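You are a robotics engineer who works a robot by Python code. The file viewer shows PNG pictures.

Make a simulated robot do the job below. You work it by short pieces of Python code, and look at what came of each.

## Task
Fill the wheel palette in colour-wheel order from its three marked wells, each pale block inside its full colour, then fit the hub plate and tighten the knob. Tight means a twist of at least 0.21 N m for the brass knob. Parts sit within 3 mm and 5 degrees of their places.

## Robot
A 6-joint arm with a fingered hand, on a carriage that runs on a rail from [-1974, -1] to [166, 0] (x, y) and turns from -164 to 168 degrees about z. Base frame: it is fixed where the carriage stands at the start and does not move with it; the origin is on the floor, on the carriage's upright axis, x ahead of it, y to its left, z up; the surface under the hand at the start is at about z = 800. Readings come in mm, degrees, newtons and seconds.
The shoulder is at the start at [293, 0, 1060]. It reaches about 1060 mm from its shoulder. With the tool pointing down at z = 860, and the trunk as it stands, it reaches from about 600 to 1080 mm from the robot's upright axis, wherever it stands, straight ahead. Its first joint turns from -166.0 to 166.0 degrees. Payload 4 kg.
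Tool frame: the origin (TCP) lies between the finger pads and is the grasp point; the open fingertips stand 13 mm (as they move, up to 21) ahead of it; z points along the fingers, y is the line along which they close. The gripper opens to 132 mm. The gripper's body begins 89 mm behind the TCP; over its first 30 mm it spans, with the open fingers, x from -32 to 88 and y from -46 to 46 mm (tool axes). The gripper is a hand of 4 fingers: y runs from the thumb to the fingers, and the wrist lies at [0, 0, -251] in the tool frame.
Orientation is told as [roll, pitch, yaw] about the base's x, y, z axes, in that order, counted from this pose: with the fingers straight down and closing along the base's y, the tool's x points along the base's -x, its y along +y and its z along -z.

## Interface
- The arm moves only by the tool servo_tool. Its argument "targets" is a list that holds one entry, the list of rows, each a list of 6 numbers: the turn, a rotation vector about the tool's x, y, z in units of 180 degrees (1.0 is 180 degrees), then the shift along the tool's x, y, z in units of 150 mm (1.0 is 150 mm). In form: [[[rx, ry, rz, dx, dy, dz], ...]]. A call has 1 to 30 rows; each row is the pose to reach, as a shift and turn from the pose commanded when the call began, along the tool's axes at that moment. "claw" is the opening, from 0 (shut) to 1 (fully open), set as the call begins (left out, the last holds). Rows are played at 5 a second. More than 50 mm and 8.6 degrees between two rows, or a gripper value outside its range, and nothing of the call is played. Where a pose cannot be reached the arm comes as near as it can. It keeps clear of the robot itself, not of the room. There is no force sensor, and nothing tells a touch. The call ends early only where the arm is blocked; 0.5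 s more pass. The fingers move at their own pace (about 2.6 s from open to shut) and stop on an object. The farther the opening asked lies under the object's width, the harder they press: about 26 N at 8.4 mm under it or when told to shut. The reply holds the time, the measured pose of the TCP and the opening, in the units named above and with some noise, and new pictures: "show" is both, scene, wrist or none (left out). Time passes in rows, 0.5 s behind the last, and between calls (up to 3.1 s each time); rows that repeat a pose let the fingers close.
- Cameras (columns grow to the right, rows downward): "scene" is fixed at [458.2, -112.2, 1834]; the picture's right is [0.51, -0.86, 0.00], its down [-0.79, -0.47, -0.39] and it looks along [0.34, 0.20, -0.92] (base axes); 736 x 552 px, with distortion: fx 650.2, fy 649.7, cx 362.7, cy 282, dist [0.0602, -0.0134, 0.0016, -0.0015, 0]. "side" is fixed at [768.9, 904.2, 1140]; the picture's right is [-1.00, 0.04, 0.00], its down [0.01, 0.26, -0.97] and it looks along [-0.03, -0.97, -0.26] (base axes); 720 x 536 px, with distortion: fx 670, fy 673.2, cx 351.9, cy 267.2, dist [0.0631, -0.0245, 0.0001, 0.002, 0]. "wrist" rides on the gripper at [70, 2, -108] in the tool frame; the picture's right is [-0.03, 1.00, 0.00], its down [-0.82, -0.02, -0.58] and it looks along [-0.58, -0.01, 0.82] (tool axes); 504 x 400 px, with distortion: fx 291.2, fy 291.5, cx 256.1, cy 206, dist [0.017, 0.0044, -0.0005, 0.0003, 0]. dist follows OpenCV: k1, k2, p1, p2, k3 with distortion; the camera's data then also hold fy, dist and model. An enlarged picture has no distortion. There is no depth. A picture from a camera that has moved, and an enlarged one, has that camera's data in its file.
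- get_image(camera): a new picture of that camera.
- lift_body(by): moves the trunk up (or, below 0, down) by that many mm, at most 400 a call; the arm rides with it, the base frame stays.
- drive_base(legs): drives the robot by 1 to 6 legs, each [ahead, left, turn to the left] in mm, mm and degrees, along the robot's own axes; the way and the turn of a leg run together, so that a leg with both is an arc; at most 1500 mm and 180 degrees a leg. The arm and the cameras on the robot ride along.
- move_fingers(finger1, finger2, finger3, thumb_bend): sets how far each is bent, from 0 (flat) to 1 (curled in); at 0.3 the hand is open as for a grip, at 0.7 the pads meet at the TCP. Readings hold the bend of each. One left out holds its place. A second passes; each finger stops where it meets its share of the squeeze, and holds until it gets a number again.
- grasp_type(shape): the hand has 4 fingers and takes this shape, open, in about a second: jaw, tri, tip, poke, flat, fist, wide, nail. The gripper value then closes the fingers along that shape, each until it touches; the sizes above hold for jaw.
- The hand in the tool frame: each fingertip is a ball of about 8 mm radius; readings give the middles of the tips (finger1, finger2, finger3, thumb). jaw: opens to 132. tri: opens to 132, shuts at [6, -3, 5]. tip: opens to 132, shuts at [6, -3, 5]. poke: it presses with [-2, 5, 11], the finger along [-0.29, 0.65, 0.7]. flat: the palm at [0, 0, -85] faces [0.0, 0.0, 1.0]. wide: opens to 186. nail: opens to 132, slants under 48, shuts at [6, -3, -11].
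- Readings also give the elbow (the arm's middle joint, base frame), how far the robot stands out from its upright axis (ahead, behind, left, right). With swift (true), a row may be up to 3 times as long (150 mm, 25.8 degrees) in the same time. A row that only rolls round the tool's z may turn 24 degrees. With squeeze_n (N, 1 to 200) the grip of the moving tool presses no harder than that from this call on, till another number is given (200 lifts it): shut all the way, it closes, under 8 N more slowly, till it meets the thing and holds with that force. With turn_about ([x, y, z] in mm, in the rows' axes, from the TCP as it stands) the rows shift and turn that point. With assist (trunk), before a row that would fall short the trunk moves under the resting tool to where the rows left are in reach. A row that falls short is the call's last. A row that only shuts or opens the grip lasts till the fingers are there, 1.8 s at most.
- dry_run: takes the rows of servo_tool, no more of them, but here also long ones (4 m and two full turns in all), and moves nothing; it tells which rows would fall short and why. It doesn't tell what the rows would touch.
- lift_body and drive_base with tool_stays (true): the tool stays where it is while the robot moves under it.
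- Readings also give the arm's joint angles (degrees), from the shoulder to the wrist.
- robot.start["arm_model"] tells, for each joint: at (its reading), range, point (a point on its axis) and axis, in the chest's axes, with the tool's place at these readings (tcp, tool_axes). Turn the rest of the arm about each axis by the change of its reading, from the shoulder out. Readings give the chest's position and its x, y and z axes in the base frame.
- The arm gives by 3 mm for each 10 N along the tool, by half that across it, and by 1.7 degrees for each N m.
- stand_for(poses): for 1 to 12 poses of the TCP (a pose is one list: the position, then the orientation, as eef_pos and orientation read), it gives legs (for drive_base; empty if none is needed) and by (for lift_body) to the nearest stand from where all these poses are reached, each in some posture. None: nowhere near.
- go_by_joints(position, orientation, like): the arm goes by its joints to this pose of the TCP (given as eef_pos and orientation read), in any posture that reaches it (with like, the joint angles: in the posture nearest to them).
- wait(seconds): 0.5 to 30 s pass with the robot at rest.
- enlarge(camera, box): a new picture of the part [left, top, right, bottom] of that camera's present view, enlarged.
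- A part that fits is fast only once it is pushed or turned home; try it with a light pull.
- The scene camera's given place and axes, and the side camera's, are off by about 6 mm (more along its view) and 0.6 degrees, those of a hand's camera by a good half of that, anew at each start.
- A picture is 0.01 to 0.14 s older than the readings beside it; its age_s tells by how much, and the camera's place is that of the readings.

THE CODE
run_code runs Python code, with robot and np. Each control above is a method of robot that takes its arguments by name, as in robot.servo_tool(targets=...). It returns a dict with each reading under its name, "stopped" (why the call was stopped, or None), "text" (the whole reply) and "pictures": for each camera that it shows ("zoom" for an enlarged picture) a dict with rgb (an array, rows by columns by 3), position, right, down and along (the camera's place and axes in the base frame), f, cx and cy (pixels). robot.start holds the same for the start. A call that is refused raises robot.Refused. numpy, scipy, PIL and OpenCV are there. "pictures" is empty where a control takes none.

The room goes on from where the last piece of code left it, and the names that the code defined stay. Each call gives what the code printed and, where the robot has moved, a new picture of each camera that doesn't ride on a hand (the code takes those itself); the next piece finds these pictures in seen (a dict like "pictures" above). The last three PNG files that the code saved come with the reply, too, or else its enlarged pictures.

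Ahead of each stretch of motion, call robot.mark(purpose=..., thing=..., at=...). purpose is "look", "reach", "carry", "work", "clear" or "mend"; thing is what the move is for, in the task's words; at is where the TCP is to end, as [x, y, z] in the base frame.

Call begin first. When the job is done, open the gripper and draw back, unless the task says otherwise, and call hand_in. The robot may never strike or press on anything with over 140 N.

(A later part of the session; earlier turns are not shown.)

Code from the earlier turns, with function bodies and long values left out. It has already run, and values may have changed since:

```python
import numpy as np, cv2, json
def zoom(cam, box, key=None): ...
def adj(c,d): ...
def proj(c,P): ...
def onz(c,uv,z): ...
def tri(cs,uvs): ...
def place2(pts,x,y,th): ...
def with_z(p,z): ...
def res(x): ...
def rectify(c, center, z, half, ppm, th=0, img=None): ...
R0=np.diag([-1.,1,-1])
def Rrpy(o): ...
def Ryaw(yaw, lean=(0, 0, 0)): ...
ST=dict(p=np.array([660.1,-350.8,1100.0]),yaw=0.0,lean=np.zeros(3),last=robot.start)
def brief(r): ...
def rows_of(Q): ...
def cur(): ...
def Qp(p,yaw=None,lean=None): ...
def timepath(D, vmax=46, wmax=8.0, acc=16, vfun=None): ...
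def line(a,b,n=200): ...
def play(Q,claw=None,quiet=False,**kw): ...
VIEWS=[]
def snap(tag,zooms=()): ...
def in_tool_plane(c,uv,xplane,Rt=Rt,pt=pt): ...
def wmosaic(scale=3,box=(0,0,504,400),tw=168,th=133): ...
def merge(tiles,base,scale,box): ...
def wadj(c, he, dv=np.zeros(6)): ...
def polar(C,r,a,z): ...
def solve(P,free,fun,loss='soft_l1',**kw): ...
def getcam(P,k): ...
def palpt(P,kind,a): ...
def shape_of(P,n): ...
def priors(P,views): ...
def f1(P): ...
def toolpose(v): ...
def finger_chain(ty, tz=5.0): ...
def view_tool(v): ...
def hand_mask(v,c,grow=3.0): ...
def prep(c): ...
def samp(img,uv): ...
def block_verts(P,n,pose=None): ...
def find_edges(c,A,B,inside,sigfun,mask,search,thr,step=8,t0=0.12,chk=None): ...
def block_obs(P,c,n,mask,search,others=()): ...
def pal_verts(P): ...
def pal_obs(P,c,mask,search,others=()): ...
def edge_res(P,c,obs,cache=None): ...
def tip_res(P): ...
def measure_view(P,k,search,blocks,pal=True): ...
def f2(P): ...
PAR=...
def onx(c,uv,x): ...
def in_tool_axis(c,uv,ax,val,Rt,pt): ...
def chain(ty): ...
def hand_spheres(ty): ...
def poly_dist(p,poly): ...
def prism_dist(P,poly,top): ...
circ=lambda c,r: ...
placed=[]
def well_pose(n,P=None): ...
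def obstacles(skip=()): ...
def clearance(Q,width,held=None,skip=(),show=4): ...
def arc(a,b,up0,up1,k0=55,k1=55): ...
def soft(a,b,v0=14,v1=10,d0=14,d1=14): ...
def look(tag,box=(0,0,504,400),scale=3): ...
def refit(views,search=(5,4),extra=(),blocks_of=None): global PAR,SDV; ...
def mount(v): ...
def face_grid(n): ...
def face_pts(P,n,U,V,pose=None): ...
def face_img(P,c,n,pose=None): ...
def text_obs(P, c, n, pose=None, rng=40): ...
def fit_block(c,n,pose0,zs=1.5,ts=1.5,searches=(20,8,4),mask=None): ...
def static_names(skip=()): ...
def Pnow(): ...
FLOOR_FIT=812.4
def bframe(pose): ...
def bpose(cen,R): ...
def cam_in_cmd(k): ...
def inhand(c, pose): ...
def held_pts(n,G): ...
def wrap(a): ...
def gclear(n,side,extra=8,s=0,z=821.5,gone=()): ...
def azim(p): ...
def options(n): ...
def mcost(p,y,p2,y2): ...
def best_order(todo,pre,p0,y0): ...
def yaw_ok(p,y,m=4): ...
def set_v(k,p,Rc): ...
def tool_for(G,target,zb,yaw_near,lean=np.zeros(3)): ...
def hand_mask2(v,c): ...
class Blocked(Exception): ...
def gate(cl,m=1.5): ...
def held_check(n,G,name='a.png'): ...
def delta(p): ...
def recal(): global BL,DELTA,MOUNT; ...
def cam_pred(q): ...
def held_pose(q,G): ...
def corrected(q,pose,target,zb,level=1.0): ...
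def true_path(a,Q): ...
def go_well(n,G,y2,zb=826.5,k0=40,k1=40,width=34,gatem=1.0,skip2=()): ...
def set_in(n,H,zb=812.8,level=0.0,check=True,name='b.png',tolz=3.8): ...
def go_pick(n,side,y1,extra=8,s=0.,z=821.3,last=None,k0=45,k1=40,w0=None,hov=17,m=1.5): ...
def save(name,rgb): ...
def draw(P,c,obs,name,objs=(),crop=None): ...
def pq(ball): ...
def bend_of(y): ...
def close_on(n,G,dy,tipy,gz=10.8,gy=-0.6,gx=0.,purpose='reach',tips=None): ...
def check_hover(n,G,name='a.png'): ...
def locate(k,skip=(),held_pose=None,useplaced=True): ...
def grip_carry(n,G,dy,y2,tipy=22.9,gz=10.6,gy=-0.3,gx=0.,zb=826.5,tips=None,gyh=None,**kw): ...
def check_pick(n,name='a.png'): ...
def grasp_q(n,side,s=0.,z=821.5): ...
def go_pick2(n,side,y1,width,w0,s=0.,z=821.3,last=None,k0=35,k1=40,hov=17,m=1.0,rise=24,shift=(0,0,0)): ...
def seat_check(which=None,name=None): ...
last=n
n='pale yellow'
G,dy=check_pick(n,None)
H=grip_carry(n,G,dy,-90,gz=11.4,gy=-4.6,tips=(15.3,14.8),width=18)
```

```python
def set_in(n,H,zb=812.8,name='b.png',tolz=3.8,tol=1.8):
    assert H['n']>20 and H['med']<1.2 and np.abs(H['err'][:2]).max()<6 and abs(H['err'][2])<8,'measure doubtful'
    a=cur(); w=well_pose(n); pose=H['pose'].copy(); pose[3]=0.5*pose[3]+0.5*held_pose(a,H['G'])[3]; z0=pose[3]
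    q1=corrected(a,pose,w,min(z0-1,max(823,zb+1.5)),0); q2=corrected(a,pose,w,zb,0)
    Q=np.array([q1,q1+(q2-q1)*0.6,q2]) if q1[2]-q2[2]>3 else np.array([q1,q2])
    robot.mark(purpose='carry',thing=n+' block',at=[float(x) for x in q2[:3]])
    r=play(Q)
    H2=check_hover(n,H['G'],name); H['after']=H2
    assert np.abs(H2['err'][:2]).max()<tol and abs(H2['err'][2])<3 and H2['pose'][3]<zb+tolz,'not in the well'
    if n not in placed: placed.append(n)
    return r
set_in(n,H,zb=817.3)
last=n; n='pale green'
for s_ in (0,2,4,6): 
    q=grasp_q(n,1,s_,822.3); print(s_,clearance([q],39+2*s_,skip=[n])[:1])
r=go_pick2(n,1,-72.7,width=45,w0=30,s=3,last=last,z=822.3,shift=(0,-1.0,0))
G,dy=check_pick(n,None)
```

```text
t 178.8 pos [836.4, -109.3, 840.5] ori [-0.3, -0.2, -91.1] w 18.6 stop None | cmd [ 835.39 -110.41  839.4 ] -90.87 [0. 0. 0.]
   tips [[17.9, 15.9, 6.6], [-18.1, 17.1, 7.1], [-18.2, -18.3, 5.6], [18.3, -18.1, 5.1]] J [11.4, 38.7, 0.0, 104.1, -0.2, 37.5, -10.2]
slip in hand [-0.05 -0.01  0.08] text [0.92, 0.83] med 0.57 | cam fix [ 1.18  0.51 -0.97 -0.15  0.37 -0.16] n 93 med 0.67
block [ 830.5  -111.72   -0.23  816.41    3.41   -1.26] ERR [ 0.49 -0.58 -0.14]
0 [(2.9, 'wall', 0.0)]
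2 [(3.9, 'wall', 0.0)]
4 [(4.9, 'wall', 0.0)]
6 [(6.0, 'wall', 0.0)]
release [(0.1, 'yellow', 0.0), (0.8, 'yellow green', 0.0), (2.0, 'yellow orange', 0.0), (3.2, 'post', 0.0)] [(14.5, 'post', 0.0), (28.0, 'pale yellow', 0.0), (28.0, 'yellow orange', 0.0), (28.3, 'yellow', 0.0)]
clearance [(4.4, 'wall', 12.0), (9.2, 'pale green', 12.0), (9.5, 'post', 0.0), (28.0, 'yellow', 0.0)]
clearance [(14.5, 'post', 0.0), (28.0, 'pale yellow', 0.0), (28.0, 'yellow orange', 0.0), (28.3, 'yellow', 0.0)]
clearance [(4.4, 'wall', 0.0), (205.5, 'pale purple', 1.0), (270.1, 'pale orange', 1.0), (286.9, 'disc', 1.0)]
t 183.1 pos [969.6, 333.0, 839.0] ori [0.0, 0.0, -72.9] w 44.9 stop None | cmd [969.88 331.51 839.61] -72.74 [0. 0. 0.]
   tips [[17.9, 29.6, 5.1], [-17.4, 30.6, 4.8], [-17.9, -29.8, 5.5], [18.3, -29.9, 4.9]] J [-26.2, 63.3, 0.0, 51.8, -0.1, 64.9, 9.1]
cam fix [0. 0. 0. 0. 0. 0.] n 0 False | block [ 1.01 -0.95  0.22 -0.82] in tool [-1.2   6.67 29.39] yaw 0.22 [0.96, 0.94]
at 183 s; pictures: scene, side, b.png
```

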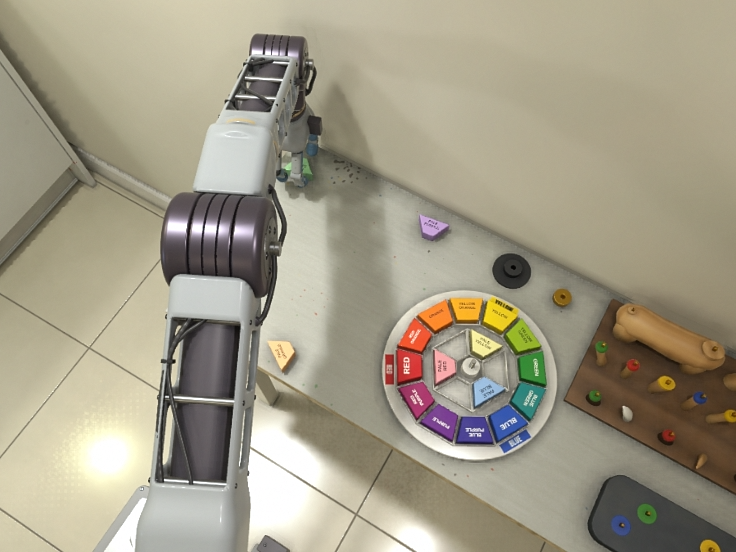

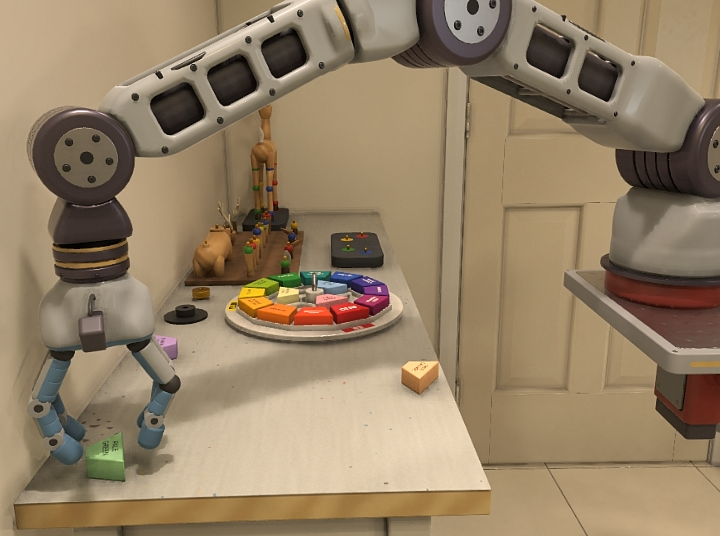

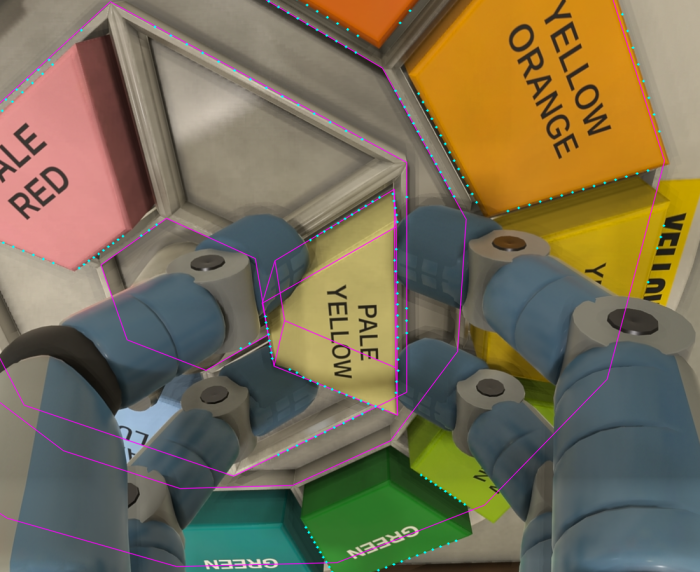

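```python
def grip_carry(n,G,dy,y2,tipy=22.9,gz=10.6,gy=-0.3,gx=0.,zb=826.5,tips=None,gzmax=13.4,**kw):
    close_on(n,G,dy,tipy,gz=gz,gy=gy,gx=gx,tips=tips)
    G=held_check(n,(np.array([0,gy,gz]),G[1]),None); globals()['GH']=G
    h=bpose(G[0]*[-1,1,-1],R0@G[1])
    assert G[0][2]<gzmax and abs(G[0][0])<2.5 and abs(wrap(2*(h[2]-90))/2)<4,'poor grip'
    go_well(n,G,y2,zb=zb,**kw)
    return check_hover(n,G)
H=grip_carry(n,G,dy,30,gz=12.0,gy=5.4,tips=(15.8,14.3),width=19,zb=831)
for zb in (822,823,824,825):
    q=corrected(cur(),H['pose'],well_pose(n),zb,0); q=q+np.r_[delta(q),0,0,0,0]; print(zb,clearance([q],19,skip=[n,'rim'])[:3],clearance([q],36,skip=[n,'rim'])[:3])
```

```text
t 185.1 pos [972.8, 330.5, 821.7] ori [0.0, -0.1, -72.4] w 18.7 stop None | cmd [971.45 330.73 822.21] -72.52 [0. 0. 0.]
   tips [[17.6, 17.1, 7.0], [-17.8, 15.9, 6.2], [-18.9, -17.9, 7.4], [18.2, -16.9, 6.1]] J [-26.0, 64.8, 0.0, 51.4, -0.1, 63.8, 8.4]
   bend [0.64, 0.65, 0.64, 0.66]
in hand [ 0.69  4.22 12.07] yaw -3.55 tilt [-0.75  2.77] [0.9, 0.91] 0.41
clearance [(8.0, 'pale blue', 16.0), (8.1, 'post', 14.2), (8.3, 'pale yellow', 16.0), (9.6, 'wall', 0.0)]
clearance [(5.5, 'post', 1.0), (6.4, 'pale yellow', 1.0), (6.5, 'pale blue', 1.0), (10.4, 'pedestal', 0.5)]
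t 189.2 pos [814.9, -148.1, 851.2] ori [0.1, -0.2, 33.5] w 18.4 stop None | cmd [ 812.77 -147.45  852.75] 33.46 [0. 0. 0.]
   tips [[17.6, 17.1, 7.0], [-17.8, 15.9, 6.2], [-17.6, -17.1, 6.4], [18.2, -16.9, 6.1]] J [15.9, 36.2, 0.0, 106.7, 0.2, 36.9, -139.5]
slip in hand [-0.31  0.52  0.09] text [0.89, 0.91] med 0.42 | cam fix [-0.19 -0.03 -2.47 -0.05 -0.32  0.02] n 66 med 0.52
block [ 810.46 -145.21  -59.06  828.74   -2.53    1.13] ERR [0.46 0.48 1.03]
822 [(-0.2, 'pale blue', 0.0), (-0.2, 'pale yellow', 0.0), (4.1, 'post', 0.0)] [(-0.4, 'pale blue', 0.0), (-0.3, 'pale yellow', 0.0), (1.9, 'post', 0.0)]
823 [(0.8, 'pale blue', 0.0), (0.8, 'pale yellow', 0.0), (4.2, 'post', 0.0)] [(0.6, 'pale blue', 0.0), (0.7, 'pale yellow', 0.0), (2.2, 'post', 0.0)]
824 [(1.7, 'pale blue', 0.0), (1.8, 'pale yellow', 0.0), (4.4, 'post', 0.0)] [(1.6, 'pale blue', 0.0), (1.7, 'pale yellow', 0.0), (2.3, 'post', 0.0)]
825 [(2.7, 'pale blue', 0.0), (2.8, 'pale yellow', 0.0), (4.6, 'post', 0.0)] [(2.3, 'post', 0.0), (2.6, 'pale blue', 0.0), (2.7, 'pale yellow', 0.0)]
at 189 s; pictures: scene, side, a.png
```

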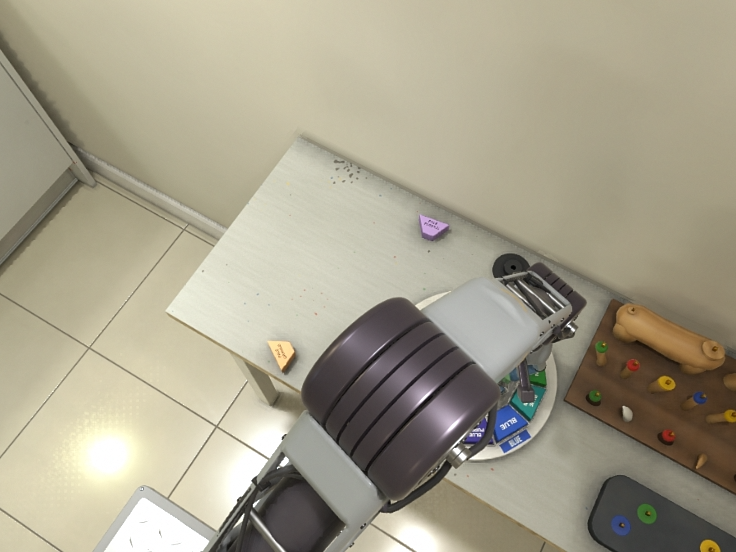

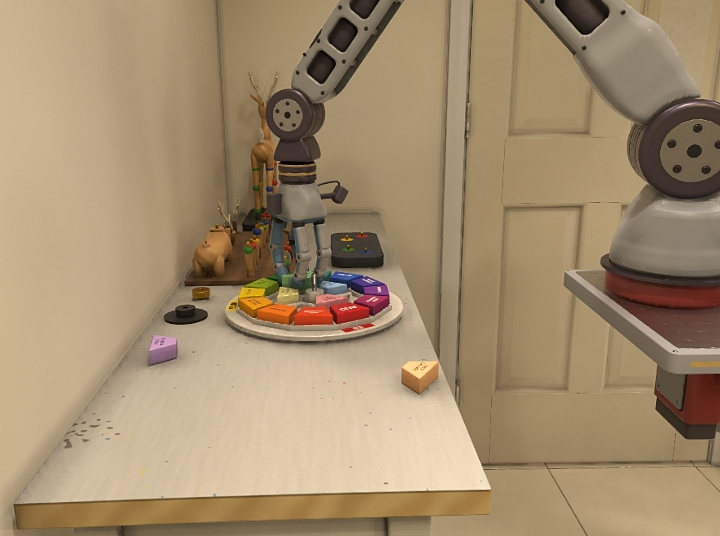

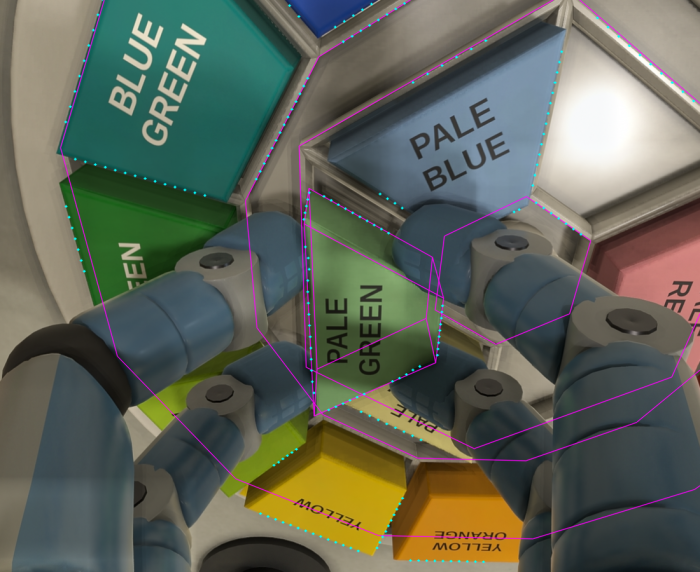

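```python
def drop_in(n,H,zb=824.0,w0=31):
    set_in(n,H,zb=zb,name=None,tol=2.5); placed.remove(n); H2=H['after']
    if np.abs(H2['err'][:2]).max()>1.1 or abs(H2['err'][2])>1.5 or H2['pose'][3]>zb+1.8:
        q=corrected(cur(),H2['pose'],well_pose(n),min(H2['pose'][3],zb+0.3),0); play([q]); H2=check_hover(n,H2['G'],None)
        assert np.abs(H2['err'][:2]).max()<1.6
    robot.mark(purpose='clear',thing=n+' block',at=[float(x) for x in cur()[:3]])
    play([cur()],claw=w0/132); placed.append(n)
    k=look('dropped '+n); c,li=locate(k,[n],np.r_[well_pose(n),FLOOR_FIT])
    P=dict(PAR); w=np.r_[well_pose(n),FLOOR_FIT,0,0]; P[n]=w.copy(); mk=c['bad']|hand_mask2(VIEWS[k],c)
    for s_ in (14,6):
        tx=text_obs(P,c,n,rng=56); o=[x for x in block_obs(P,c,n,mk,s_) if x[1]<4 and x[2]<4]
        P,s,sd=solve(P,[n],lambda P:np.concatenate([edge_res(P,c,o)/1.5,(P[n]-w)/[5,5,8,4,4,4]]+[(proj(c,face_pts(P,n,u_[0],u_[1]))-px)/0.5 for u_,px,sc in tx]))
    print('after release',P[n]-w,len(tx)); P2=dict(li['P']); P2[n]=w; draw(P2,c,o,'a.png',[n],crop=(400,200,1150,800))
    return P[n]-w
d=drop_in(n,H)
p=zoom('side',[250,250,360,332]); save('b.png',p['rgb'])
```

```text
t 190.0 pos [813.2, -148.4, 846.9] ori [0.0, -0.2, 32.5] w 19.4 stop None | cmd [ 812.25 -147.98  846.92] 32.43 [0. 0. 0.]
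   tips [[17.8, 18.8, 4.9], [-17.2, 17.2, 5.2], [-17.7, -15.7, 5.2], [18.1, -15.4, 5.2]] J [16.0, 36.5, 0.0, 106.7, 0.2, 36.7, -138.6]
slip in hand [-0.09  1.04 -1.46] text [0.9, 0.91] med 0.39 | cam fix [ 0.27 -0.44  0.46 -0.09 -0.32  0.04] n 69 med 0.55
block [ 809.95 -145.24  -59.77  827.27   -0.87    1.56] ERR [-0.04  0.45  0.32]
t 190.7 pos [813.6, -148.6, 849.0] ori [0.3, 0.0, 32.1] w 19.9 stop None | cmd [ 812.27 -148.44  843.95] 32.12 [0. 0. 0.]
   tips [[18.0, 18.1, 6.1], [-17.5, 18.2, 5.7], [-18.6, -18.3, 7.3], [18.0, -17.0, 5.6]] J [16.0, 36.6, 0.0, 106.6, 0.5, 37.0, -138.4]
slip in hand [-0.06 -0.74  0.88] text [0.9, 0.91] med 0.45 | cam fix [-0.1   0.31  3.99  0.08 -0.21 -0.07] n 68 med 0.69
block [ 809.91 -145.28  -59.72  826.95   -0.45    2.43] ERR [-0.08  0.42  0.37]
t 192.2 pos [816.3, -150.7, 847.6] ori [0.1, -0.3, 31.9] w 33.0 stop None | cmd [ 812.27 -148.44  843.95] 32.12 [0. 0. 0.]
   tips [[17.9, 25.2, 4.9], [-18.5, 25.1, 4.2], [-17.8, -23.6, 4.4], [17.6, -23.6, 6.4]] J [16.1, 36.7, 0.0, 106.5, 0.5, 36.7, -138.5]
after release [ 0.39 -0.54 -0.07 -0.93 -2.33  0.53] 2
at 193 s; pictures: scene, side, a.png, b.png
```

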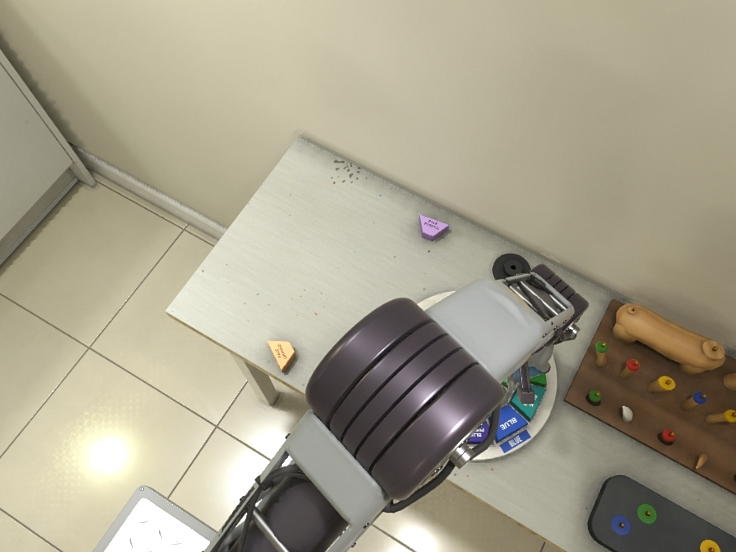

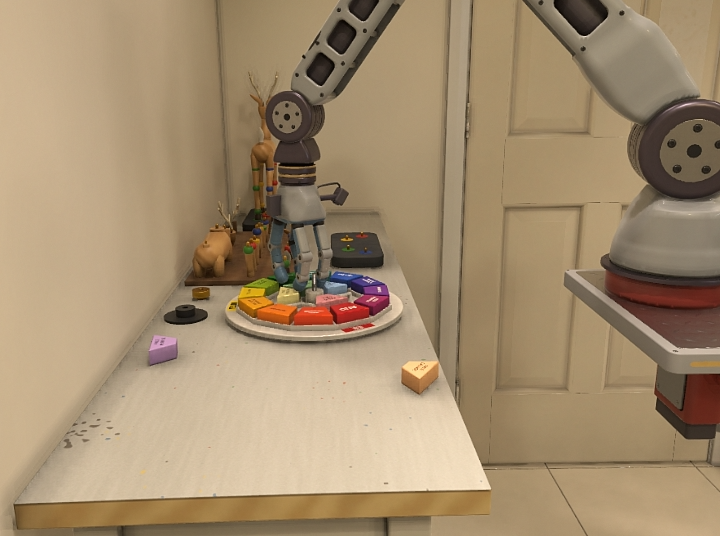

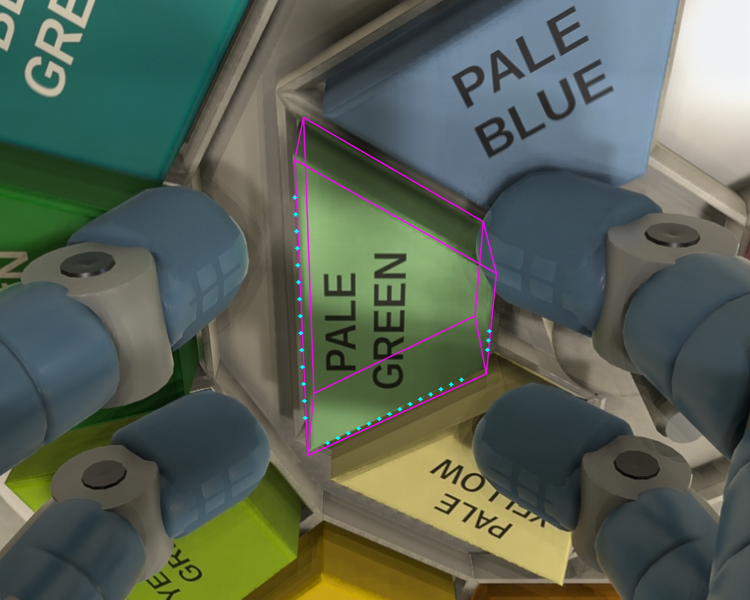

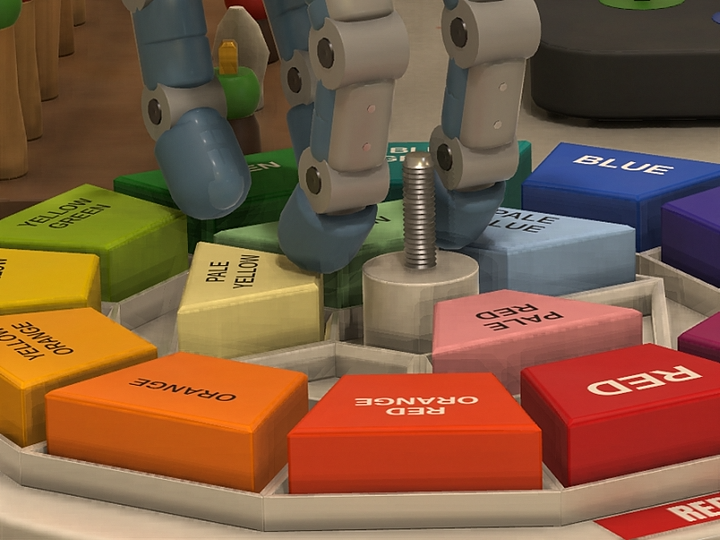

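```python
def go_pick3(n,side,y1,width,s=0.,z=822.3,last=None,rise=22,hov=17,k0=35,k1=40,m=1.0):
    a=cur(); g=grasp_q(n,side,s,z); g[3]=y1+wrap(g[3]-y1); gt=g.copy(); g[:3]-=delta(g); g[2]+=hov
    for kk in range(0,90,10):
        Q=timepath(arc(a,g,rise,4,k0+kk,k1+kk),vfun=soft(a,g,16,14,12,10)); Qt=true_path(a,Q)
        j=int(np.argmax(Q[:,2]>a[2]+rise-1))+1
        cl=clearance(Qt[j:],width); cl0=clearance(Qt[j:j+4],38)
        if min(cl[0][0],cl0[0][0])>=4.5 or cl[0][1] in ('wall',n): break
    gate(cl,m); gate(cl0,m); gate(clearance([Qt[-1],gt],width,skip=[n]),m)
    robot.mark(purpose='reach',thing=n+' block',at=[float(x) for x in g[:3]])
    return play(Q,claw=width/132)
last=n; n='pale orange'
r=go_pick3(n,0,58.1,38,last=last,rise=26)
G,dy=check_pick(n,None)
assert np.abs(G[0][:2]).max()<8 and abs(dy)<3
H=grip_carry(n,G,dy,-30,gz=12.2,gy=-4.6,tips=(15.3,14.8),width=19,zb=832)
print(ST['last']['eef_pos'],H['G'][0])
```

```text
clearance [(9.0, 'pale orange', 10.0), (9.5, 'post', 0.2), (25.4, 'pale blue', 0.0), (25.4, 'pale yellow', 0.0)]
clearance [(9.5, 'post', 0.2), (25.4, 'pale blue', 0.0), (25.4, 'pale yellow', 0.0), (25.9, 'green', 0.0)]
clearance [(115.2, 'disc', 1.0), (125.6, 'red', 1.0), (126.3, 'rim', 1.0), (127.4, 'red orange', 1.0)]
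t 195.8 pos [661.0, 165.3, 838.0] ori [-0.1, 0.4, 58.3] w 37.1 stop None | cmd [659.85 165.11 838.66] 58.06 [0. 0. 0.]
   tips [[18.0, 29.0, 6.5], [-17.7, 27.5, 4.4], [-18.0, -27.4, 6.4], [18.5, -27.5, 6.1]] J [-24.4, 26.4, 0.0, 131.3, -0.6, 22.5, -123.2]
cam fix [0. 0. 0. 0. 0. 0.] n 0 False | block [ 0.65 -0.91 -0.27  0.92] in tool [ 0.44 -4.03 27.65] yaw -0.27 [0.96, 0.96]
t 198.0 pos [660.2, 165.5, 822.8] ori [-0.1, 0.2, 57.7] w 17.5 stop None | cmd [659.14 165.04 823.21] 57.79 [0. 0. 0.]
   tips [[18.2, 16.8, 4.8], [-17.9, 16.0, 5.4], [-18.2, -16.8, 5.1], [18.8, -16.2, 5.6]] J [-24.4, 28.4, 0.0, 131.7, -0.5, 20.0, -122.8]
   bend [0.65, 0.65, 0.64, 0.64]
in hand [ 0.   -5.56 11.19] yaw -0.55 tilt [1.19 1.72] [0.96, 0.94] 0.46
clearance [(8.4, 'pale red', 14.0), (8.6, 'pale yellow', 14.0), (9.8, 'post', 14.0), (11.1, 'pedestal', 14.0)]
clearance [(6.7, 'pale red', 1.0), (6.7, 'pale yellow', 1.0), (7.5, 'post', 1.0), (10.4, 'pedestal', 0.8)]
t 201.6 pos [812.3, -69.2, 851.0] ori [0.1, 0.0, -29.5] w 19.0 stop None | cmd [812.53 -70.15 852.96] -29.54 [0. 0. 0.]
   tips [[18.2, 18.9, 5.1], [-18.1, 19.7, 4.6], [-18.0, -15.4, 6.4], [18.7, -14.1, 4.7]] J [7.7, 34.7, 0.0, 109.8, 0.2, 35.5, -68.4]
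slip in hand [-0.42  3.36  0.62] text [0.95, 0.93] med 0.33 | cam fix [ 0.24  0.48 -1.8   0.02 -0.03  0.16] n 89 med 0.95
block [812.56 -73.11  61.58 829.6    2.15  -0.02] ERR [2.45 3.41 1.67]
[812.3, -69.2, 851.0] [-0.42 -2.2  11.81]
at 202 s; pictures: scene, side, a.png
```

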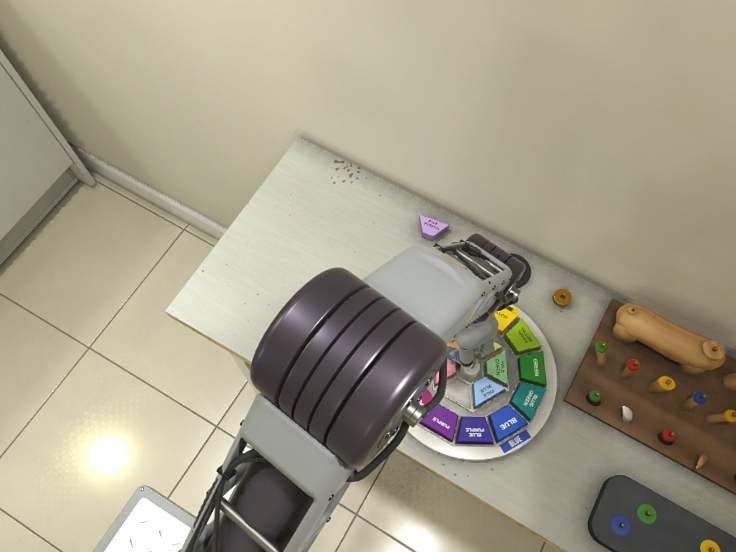

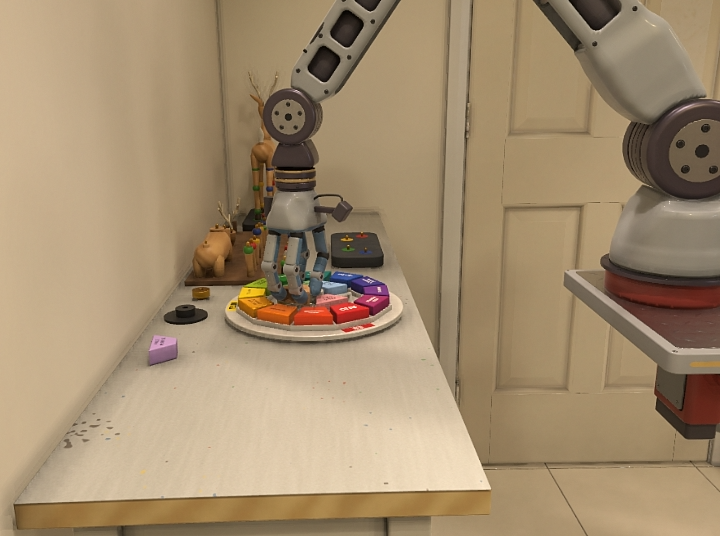

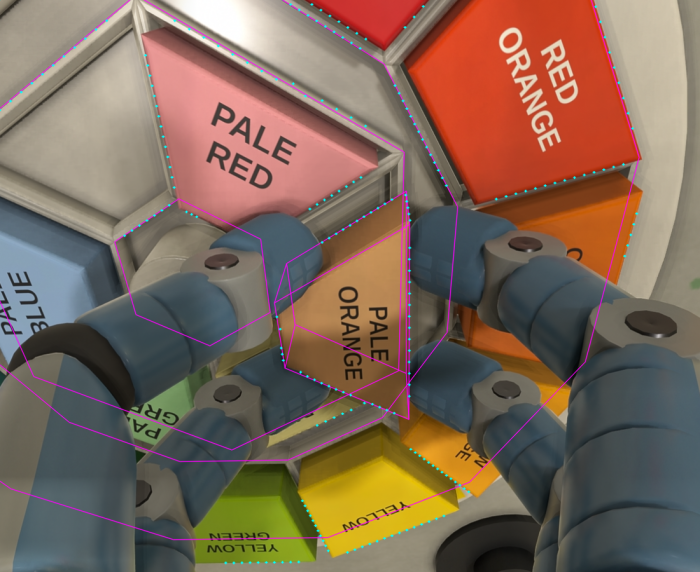

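```python
def drop_in(n,H,zc=849.0,w0=31):
    for it in range(3):
        q=corrected(cur(),H['pose'],well_pose(n),H['pose'][3],0); q[2]=zc
        robot.mark(purpose='carry',thing=n+' block',at=[float(x) for x in q[:3]])
        play([q]); H=check_hover(n,H['G'],None)
        if np.abs(H['err'][:2]).max()<1.2 and abs(H['err'][2])<1.8: break
    else: raise Blocked('not aligned')
    robot.mark(purpose='clear',thing=n+' block',at=[float(x) for x in cur()[:3]])
    play([cur()],claw=w0/132); placed.append(n)
    k=look('dropped '+n); c,li=locate(k,[n],np.r_[well_pose(n),FLOOR_FIT])
    P=dict(PAR); w=np.r_[well_pose(n),FLOOR_FIT,0,0]; P[n]=w.copy(); mk=c['bad']|hand_mask2(VIEWS[k],c)
    for s_ in (14,6):
        tx=text_obs(P,c,n,rng=56); o=[x for x in block_obs(P,c,n,mk,s_) if x[1]<4 and x[2]<4]
        P,s,sd=solve(P,[n],lambda P:np.concatenate([edge_res(P,c,o)/1.5,(P[n]-w)/[5,5,8,4,4,4]]+[(proj(c,face_pts(P,n,u_[0],u_[1]))-px)/0.5 for u_,px,sc in tx]))
    print('after release',P[n]-w,len(tx)); P2=dict(li['P']); P2[n]=w; draw(P2,c,o,'a.png',[n],crop=(400,200,1150,800))
    return P[n]-w
d=drop_in(n,H)
for s_ in (12,15,18,21): 
    q=grasp_q('pale purple',0,s_,822.3); print(s_,clearance([q],33+2*s_,skip=['pale purple'])[:1],clearance([q],33+2*s_)[:2])
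```

```text
t 202.3 pos [811.8, -72.3, 849.8] ori [0.1, -0.1, -31.0] w 19.0 stop None | cmd [810.12 -73.58 849.  ] -31.21 [0. 0. 0.]
   tips [[17.9, 19.5, 4.9], [-18.1, 19.7, 4.6], [-18.0, -15.4, 6.4], [18.7, -14.1, 4.7]] J [8.1, 34.8, 0.0, 110.1, 0.1, 35.0, -67.1]
slip in hand [ 0.06  0.09 -0.11] text [0.95, 0.93] med 0.44 | cam fix [ 0.28 -0.23 -0.43  0.13 -0.2   0.22] n 79 med 0.9
block [810.53 -76.81  60.13 827.22   2.21  -0.42] ERR [ 0.43 -0.28  0.22]
t 203.8 pos [811.8, -72.4, 849.6] ori [0.1, -0.1, -31.1] w 31.5 stop None | cmd [810.12 -73.58 849.  ] -31.21 [0. 0. 0.]
   tips [[17.8, 24.1, 5.7], [-18.5, 24.2, 5.0], [-17.1, -25.1, 4.8], [18.4, -24.9, 5.6]] J [8.1, 34.8, 0.0, 110.1, 0.1, 35.0, -67.1]
after release [-0.73  0.91  0.55  0.77  2.43  0.94] 2
12 [(-2.2, 'wall', 0.0)] [(-2.2, 'wall', 0.0), (3.7, 'pale purple', 0.0)]
15 [(-0.3, 'wall', 0.0)] [(-0.3, 'wall', 0.0), (3.7, 'pale purple', 0.0)]
18 [(1.6, 'wall', 0.0)] [(1.6, 'wall', 0.0), (3.7, 'pale purple', 0.0)]
21 [(3.8, 'wall', 0.0)] [(3.7, 'pale purple', 0.0), (3.8, 'wall', 0.0)]
at 204 s; pictures: scene, side, a.png
```

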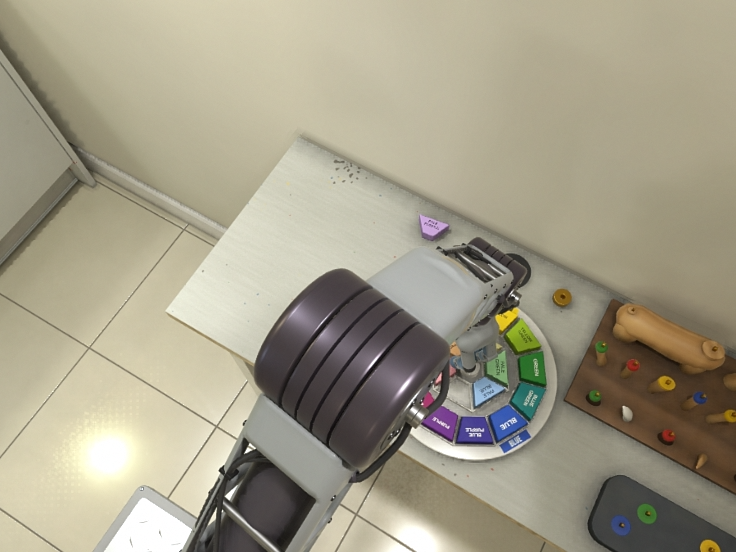

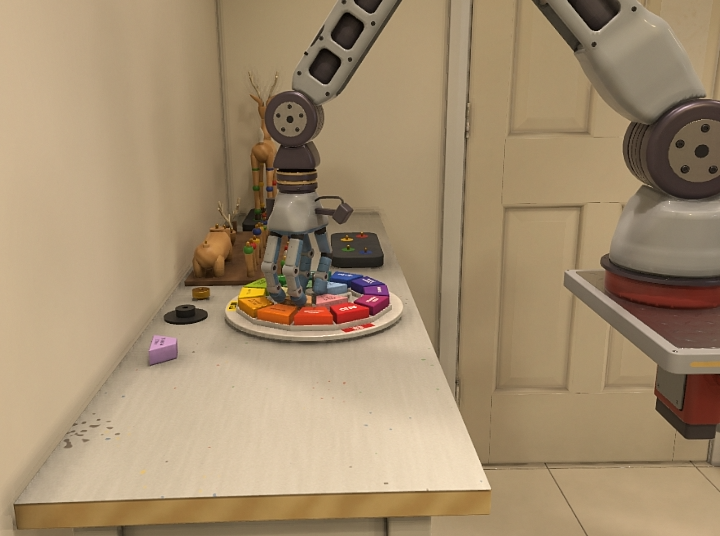

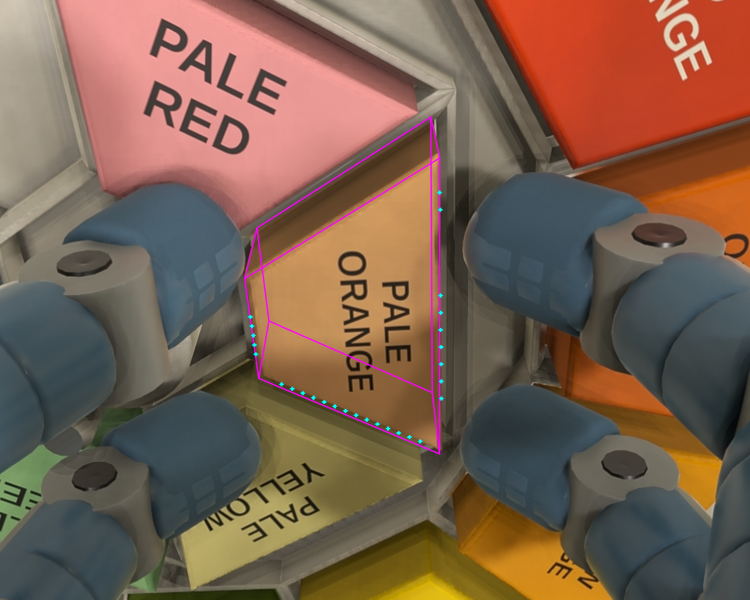

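```python
last=n; n='pale purple'
r=go_pick3(n,0,-82.4,75.5,s=21,last=last,rise=24)
G,dy=check_pick(n,None)
assert abs(G[0][0])<5 and abs(G[0][1]-18)<4 and abs(dy)<3
a=cur(); Rt=Ryaw(a[3],a[4:7]); g=a.copy(); g[:3]+=Rt@(G[0]-[0,17.8,11.8]); g[3]+=dy
robot.mark(purpose='reach',thing=n+' block',at=[float(x) for x in g[:3]])
m=g.copy(); m[2]=a[2]-0.4*(a[2]-g[2]); play([m,m+(g-m)*0.7,g],quiet=True)
play([g],claw=27/132)
r=robot.move_fingers(finger1=bend_of(15.8),finger2=bend_of(15.8),finger3=bend_of(14.3),thumb_bend=bend_of(14.3)); ST['last']=r; brief(r)
G=held_check(n,(np.array([0,-4,11.8]),G[1]),'b.png')
print(tool_for(G,well_pose(n),832,-270))
```

```text
clearance [(3.7, 'wall', 9.0), (7.7, 'post', 0.0), (9.1, 'pale purple', 9.0), (28.2, 'orange', 0.0)]
clearance [(11.8, 'post', 0.0), (28.2, 'pale red', 0.0), (28.3, 'pale yellow', 0.0), (29.1, 'pedestal', 0.0)]
clearance [(3.7, 'wall', 0.0), (51.7, 'disc', 1.0), (62.2, 'rim', 1.0), (62.8, 'orange', 1.0)]
t 206.4 pos [968.5, 62.6, 838.9] ori [0.2, 0.1, -82.5] w 75.6 stop None | cmd [966.73  62.19 839.28] -82.4 [0. 0. 0.]
   tips [[18.0, 44.7, 5.7], [-17.9, 45.0, 5.7], [-18.2, -45.6, 5.4], [18.8, -45.9, 6.1]] J [-5.3, 51.7, 0.0, 76.5, 0.1, 51.7, -2.2]
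cam fix [0. 0. 0. 0. 0. 0.] n 0 False | block [-0.86 -1.08  0.29 -0.41] in tool [-0.95 17.   28.98] yaw 0.29 [0.95, 0.96]
t 209.3 pos [967.6, 62.5, 822.7] ori [0.2, 0.0, -82.0] w 27.7 stop None | cmd [966.06  61.14 822.1 ] -82.1 [0. 0. 0.]
   tips [[17.8, 22.6, 5.9], [-18.3, 23.2, 5.4], [-17.8, -23.4, 4.4], [17.8, -23.2, 5.5]] J [-5.2, 53.0, 0.0, 76.8, 0.1, 50.0, -2.8]
t 210.6 pos [967.6, 62.5, 822.5] ori [0.2, 0.0, -82.0] w 15.5 stop None | cmd [966.06  61.14 822.1 ] -82.1 [0. 0. 0.]
   tips [[18.0, 15.4, 4.5], [-18.6, 15.2, 5.2], [-17.8, -14.4, 4.6], [18.6, -14.2, 3.2]] J [-5.2, 53.0, 0.0, 76.8, 0.1, 50.0, -2.9]
in hand [ 0.37 -5.95 11.  ] yaw -1.8 tilt [2.63 3.48] [0.94, 0.92] 0.45
[ 743.73 -109.53  852.56 -268.29    0.      0.      0.  ]
at 211 s; pictures: scene, side, b.png
```

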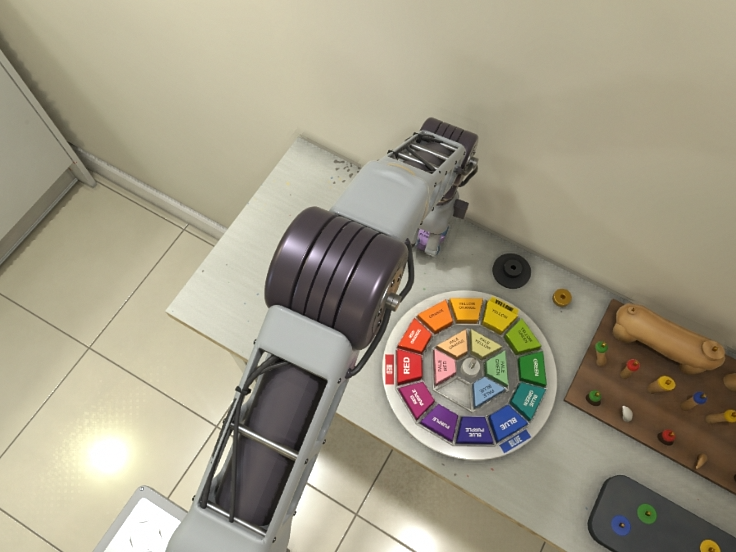

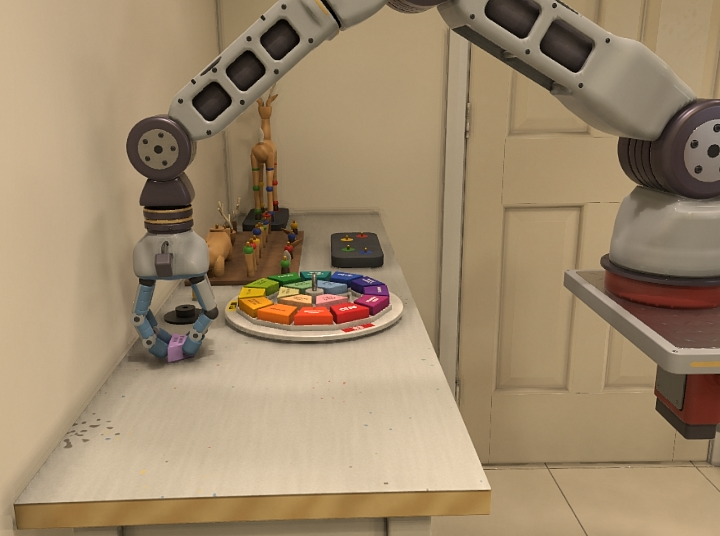

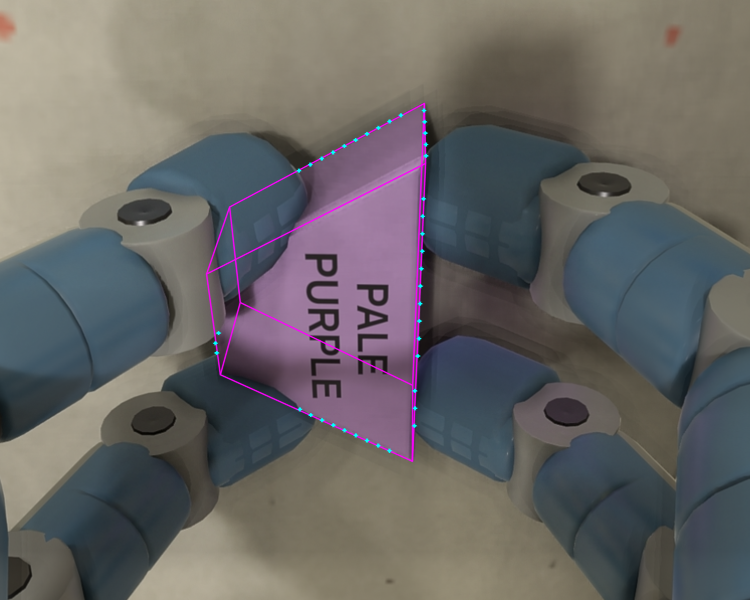

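```python
r=go_well(n,G,-268,width=16,zb=832.5)
H=check_hover(n,G)
```

```text
clearance [(6.2, 'post', 23.2), (8.7, 'pale blue', 26.0), (9.1, 'pale red', 26.0), (11.5, 'pedestal', 26.0)]
clearance [(7.0, 'pale blue', 1.0), (7.1, 'pale red', 1.0), (7.6, 'post', 1.0), (10.7, 'pedestal', 0.8)]
t 216.7 pos [746.2, -109.9, 853.7] ori [0.0, 0.0, 91.6] w 15.8 stop None | cmd [ 743.73 -109.53  853.06] -268.29 [0. 0. 0.]
   tips [[18.0, 15.4, 4.5], [-18.2, 17.1, 5.3], [-18.3, -13.9, 5.4], [17.8, -14.8, 4.6]] J [13.7, 29.4, 0.0, 120.7, 0.1, 29.9, 164.6]
slip in hand [-0. -0. -0.] text [] med -1 | cam fix [-0.07  0.15 -0.47 -0.09 -0.04 -0.04] n 53 med 0.33
block [ 750.21 -111.06  179.87  831.92   -3.65    2.49] ERR [ 0.06 -0.05 -0.04]
Traceback (most recent call last):
  File "code79", line 3, in <module>
    H=check_hover(n,G)
  File "code56", line 4, in check_hover
    H=_ch0(n,G,name); assert H['tx']>=1,'block not seen in the hand'; return H
                             ^^^^^^^^^^
AssertionError: block not seen in the hand
at 217 s; pictures: scene, side, a.png
```

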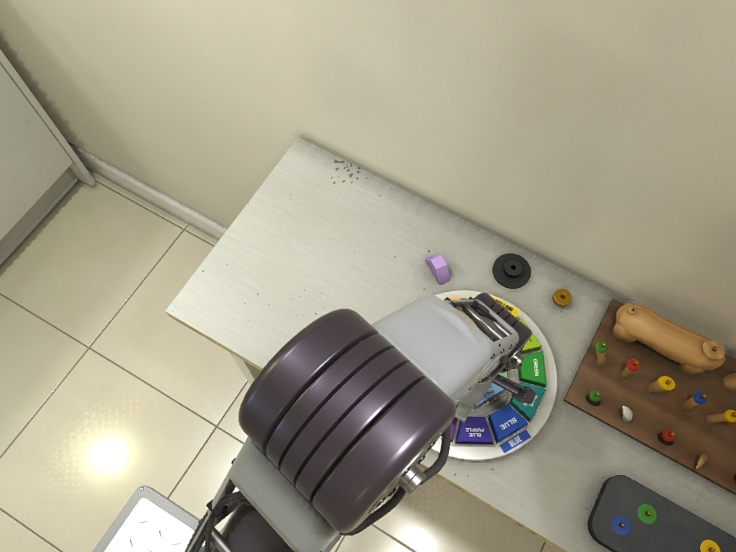

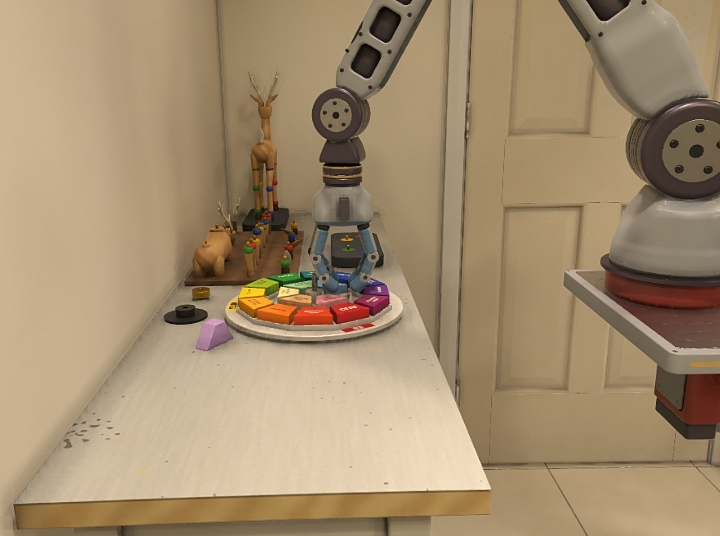

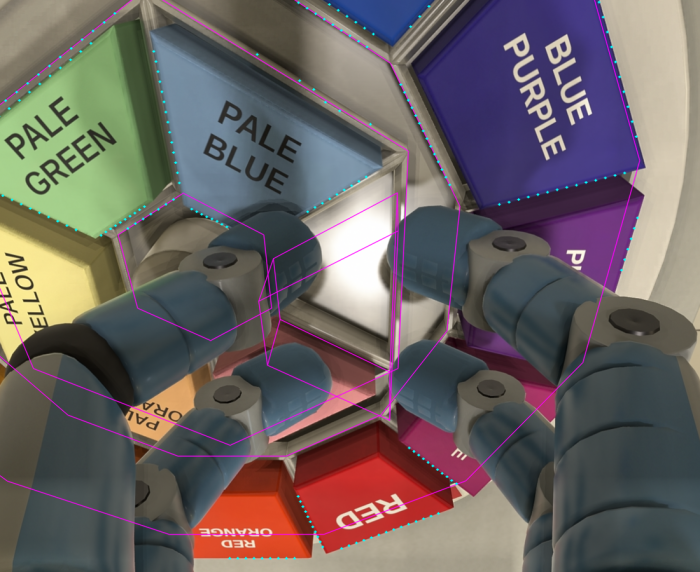

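```python
pa=zoom('scene',[385,228,495,310],'pp_scene'); save('a.png',pa['rgb'])
pb=zoom('side',[160,292,270,374],'pp_side'); save('b.png',pb['rgb'])
```

```text
at 217 s; pictures: a.png, b.png
```

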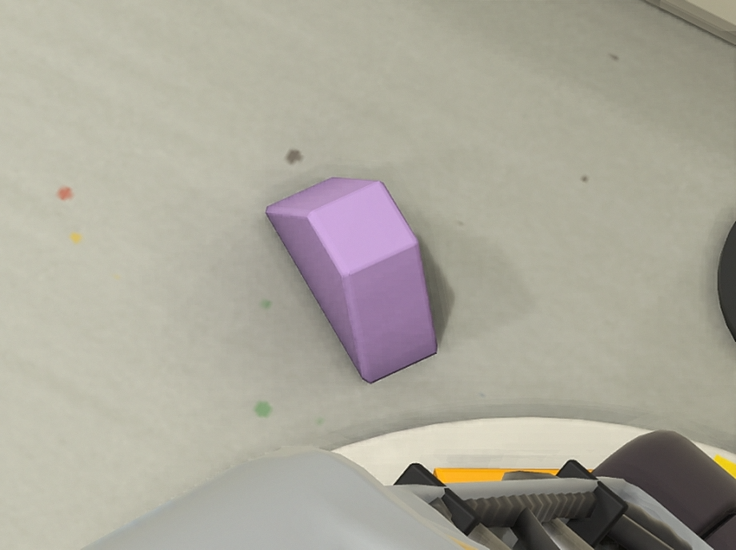

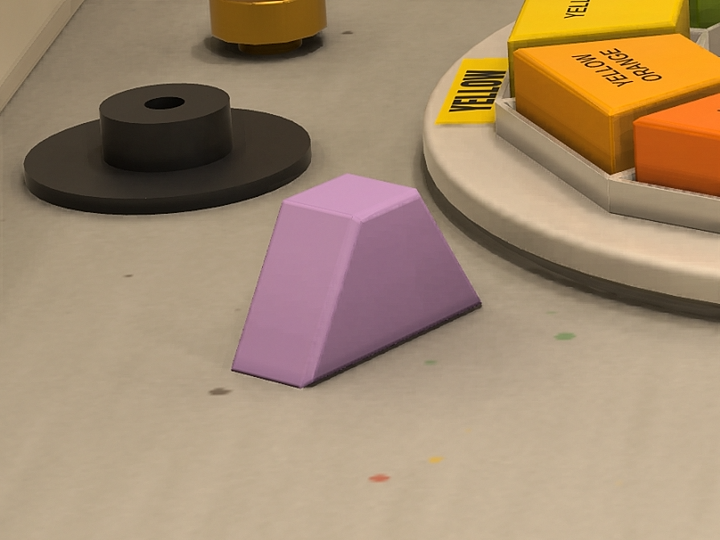

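```python
ca=adj(pa,PAR['scene']); cb=adj(pb,PAR['side'])
T=onz(ca,np.array([(308,213),(381,181),(417,241),(345,276)],float),831.8); print(T)
Bm=onz(ca,np.array([(266,210),(370,383),(437,352)],float),800.5); print(Bm)
print(onz(cb,np.array([(232,371),(303,387),(482,305)],float),800.3))
print(tri([ca,cb],[(308,213),(358,221)]),tri([ca,cb],[(345,276),(417,190)]))
e=(Bm[0]-Bm[1])[:2]; e/=np.linalg.norm(e); print(e,np.degrees(np.arctan2(e[1],e[0])),T.mean(0))
```

```text
[[922.79  30.9  831.8 ]
 [940.07  19.16 831.8 ]
 [929.8    3.52 831.8 ]
 [912.05  14.63 831.8 ]]
[[932.5   45.19 800.5 ]
 [902.81  -1.08 800.5 ]
 [919.19 -11.89 800.5 ]]
[[949.39  37.71 800.3 ]
 [933.14  47.3  800.3 ]
 [902.48   2.52 800.3 ]]
[923.03  31.06 830.45] [912.68  14.75 830.99]
[0.54 0.84] 57.31396679802854 [926.18  17.05 831.8 ]
at 217 s; pictures: none, as the robot has not moved
```

```python
cen=np.array([926.1,17.2]); d_=np.array([np.cos(np.radians(147)),np.sin(np.radians(147))]); piv=cen+10.7*d_
yaw=-123.; Rt=Ryaw(yaw); W_=64
def tq(x,z):
    q=np.r_[np.r_[piv+x*d_,800+z]-Rt@[-18,W_/2+8,5.],yaw,0,0,0]; q[:3]-=delta(q); return q
ph=np.radians(np.linspace(0,58,60)); h=24.5-3*ph
D=np.array([tq(-29.4*np.cos(p_)+h_*np.sin(p_),29.4*np.sin(p_)+h_*np.cos(p_)) for p_,h_ in zip(ph,h)])
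s0=tq(-34,24.0); D=np.r_[line(s0,D[0],10)[:-1],D]
a=cur(); Q1=timepath(arc(a,s0,26,22,35,30),vfun=soft(a,s0,16,12,12,12)); Q2=timepath(D,vmax=7,acc=5)
_obs0=obstacles
def obstacles(skip=()):
    O=_obs0(tuple(skip)+('pale purple',))
    if 'pale purple' not in skip: O['standing']=(place2(np.array([[10.7,20],[10.7,-20],[-10.7,-20],[-10.7,20.]]),*cen,-33),832)
    return O
cl1=clearance(true_path(a,Q1)[3:],W_); cl1b=clearance(true_path(a,Q1)[:6],20); cl2=clearance(true_path(s0,Q2),W_,skip=['pale purple'])
obstacles=_obs0
print(len(Q1),len(Q2),cl1b); gate(cl1); gate(cl2)
robot.mark(purpose='mend',thing='pale purple block',at=[float(x) for x in Q2[-1,:3]])
r=play(Q1[:30],claw=W_/132) if len(Q1)<=30 else play(Q1,claw=W_/132)
k=look('before tip'); save('a.png',VIEWS[k]['M']['rgb'])
p=zoom('side',[130,280,270,384]); save('b.png',p['rgb'])
```

```text
23 8 [(6.5, 'post', 0.0), (6.9, 'pale red', 0.0), (7.0, 'pale blue', 0.0), (12.0, 'red purple', 0.0)]
clearance [(4.6, 'standing', 19.0), (15.1, 'post', 0.0), (30.1, 'yellow orange', 13.8), (33.6, 'orange', 13.8)]
clearance [(39.7, 'disc', 0.0), (50.5, 'wall', 0.0), (52.3, 'rim', 0.0), (57.1, 'orange', 0.0)]
t 221.7 pos [923.7, 44.3, 828.3] ori [0.0, 0.0, -123.1] w 63.8 stop None | cmd [921.69  43.43 828.85] -123.0 [0. 0. 0.]
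   tips [[17.9, 40.3, 5.2], [-17.8, 40.1, 5.5], [-17.8, -40.1, 4.7], [19.2, -40.7, 5.1]] J [-4.0, 47.1, 0.0, 88.0, 0.0, 44.8, 37.1]
at 222 s; pictures: scene, side, a.png, b.png
```

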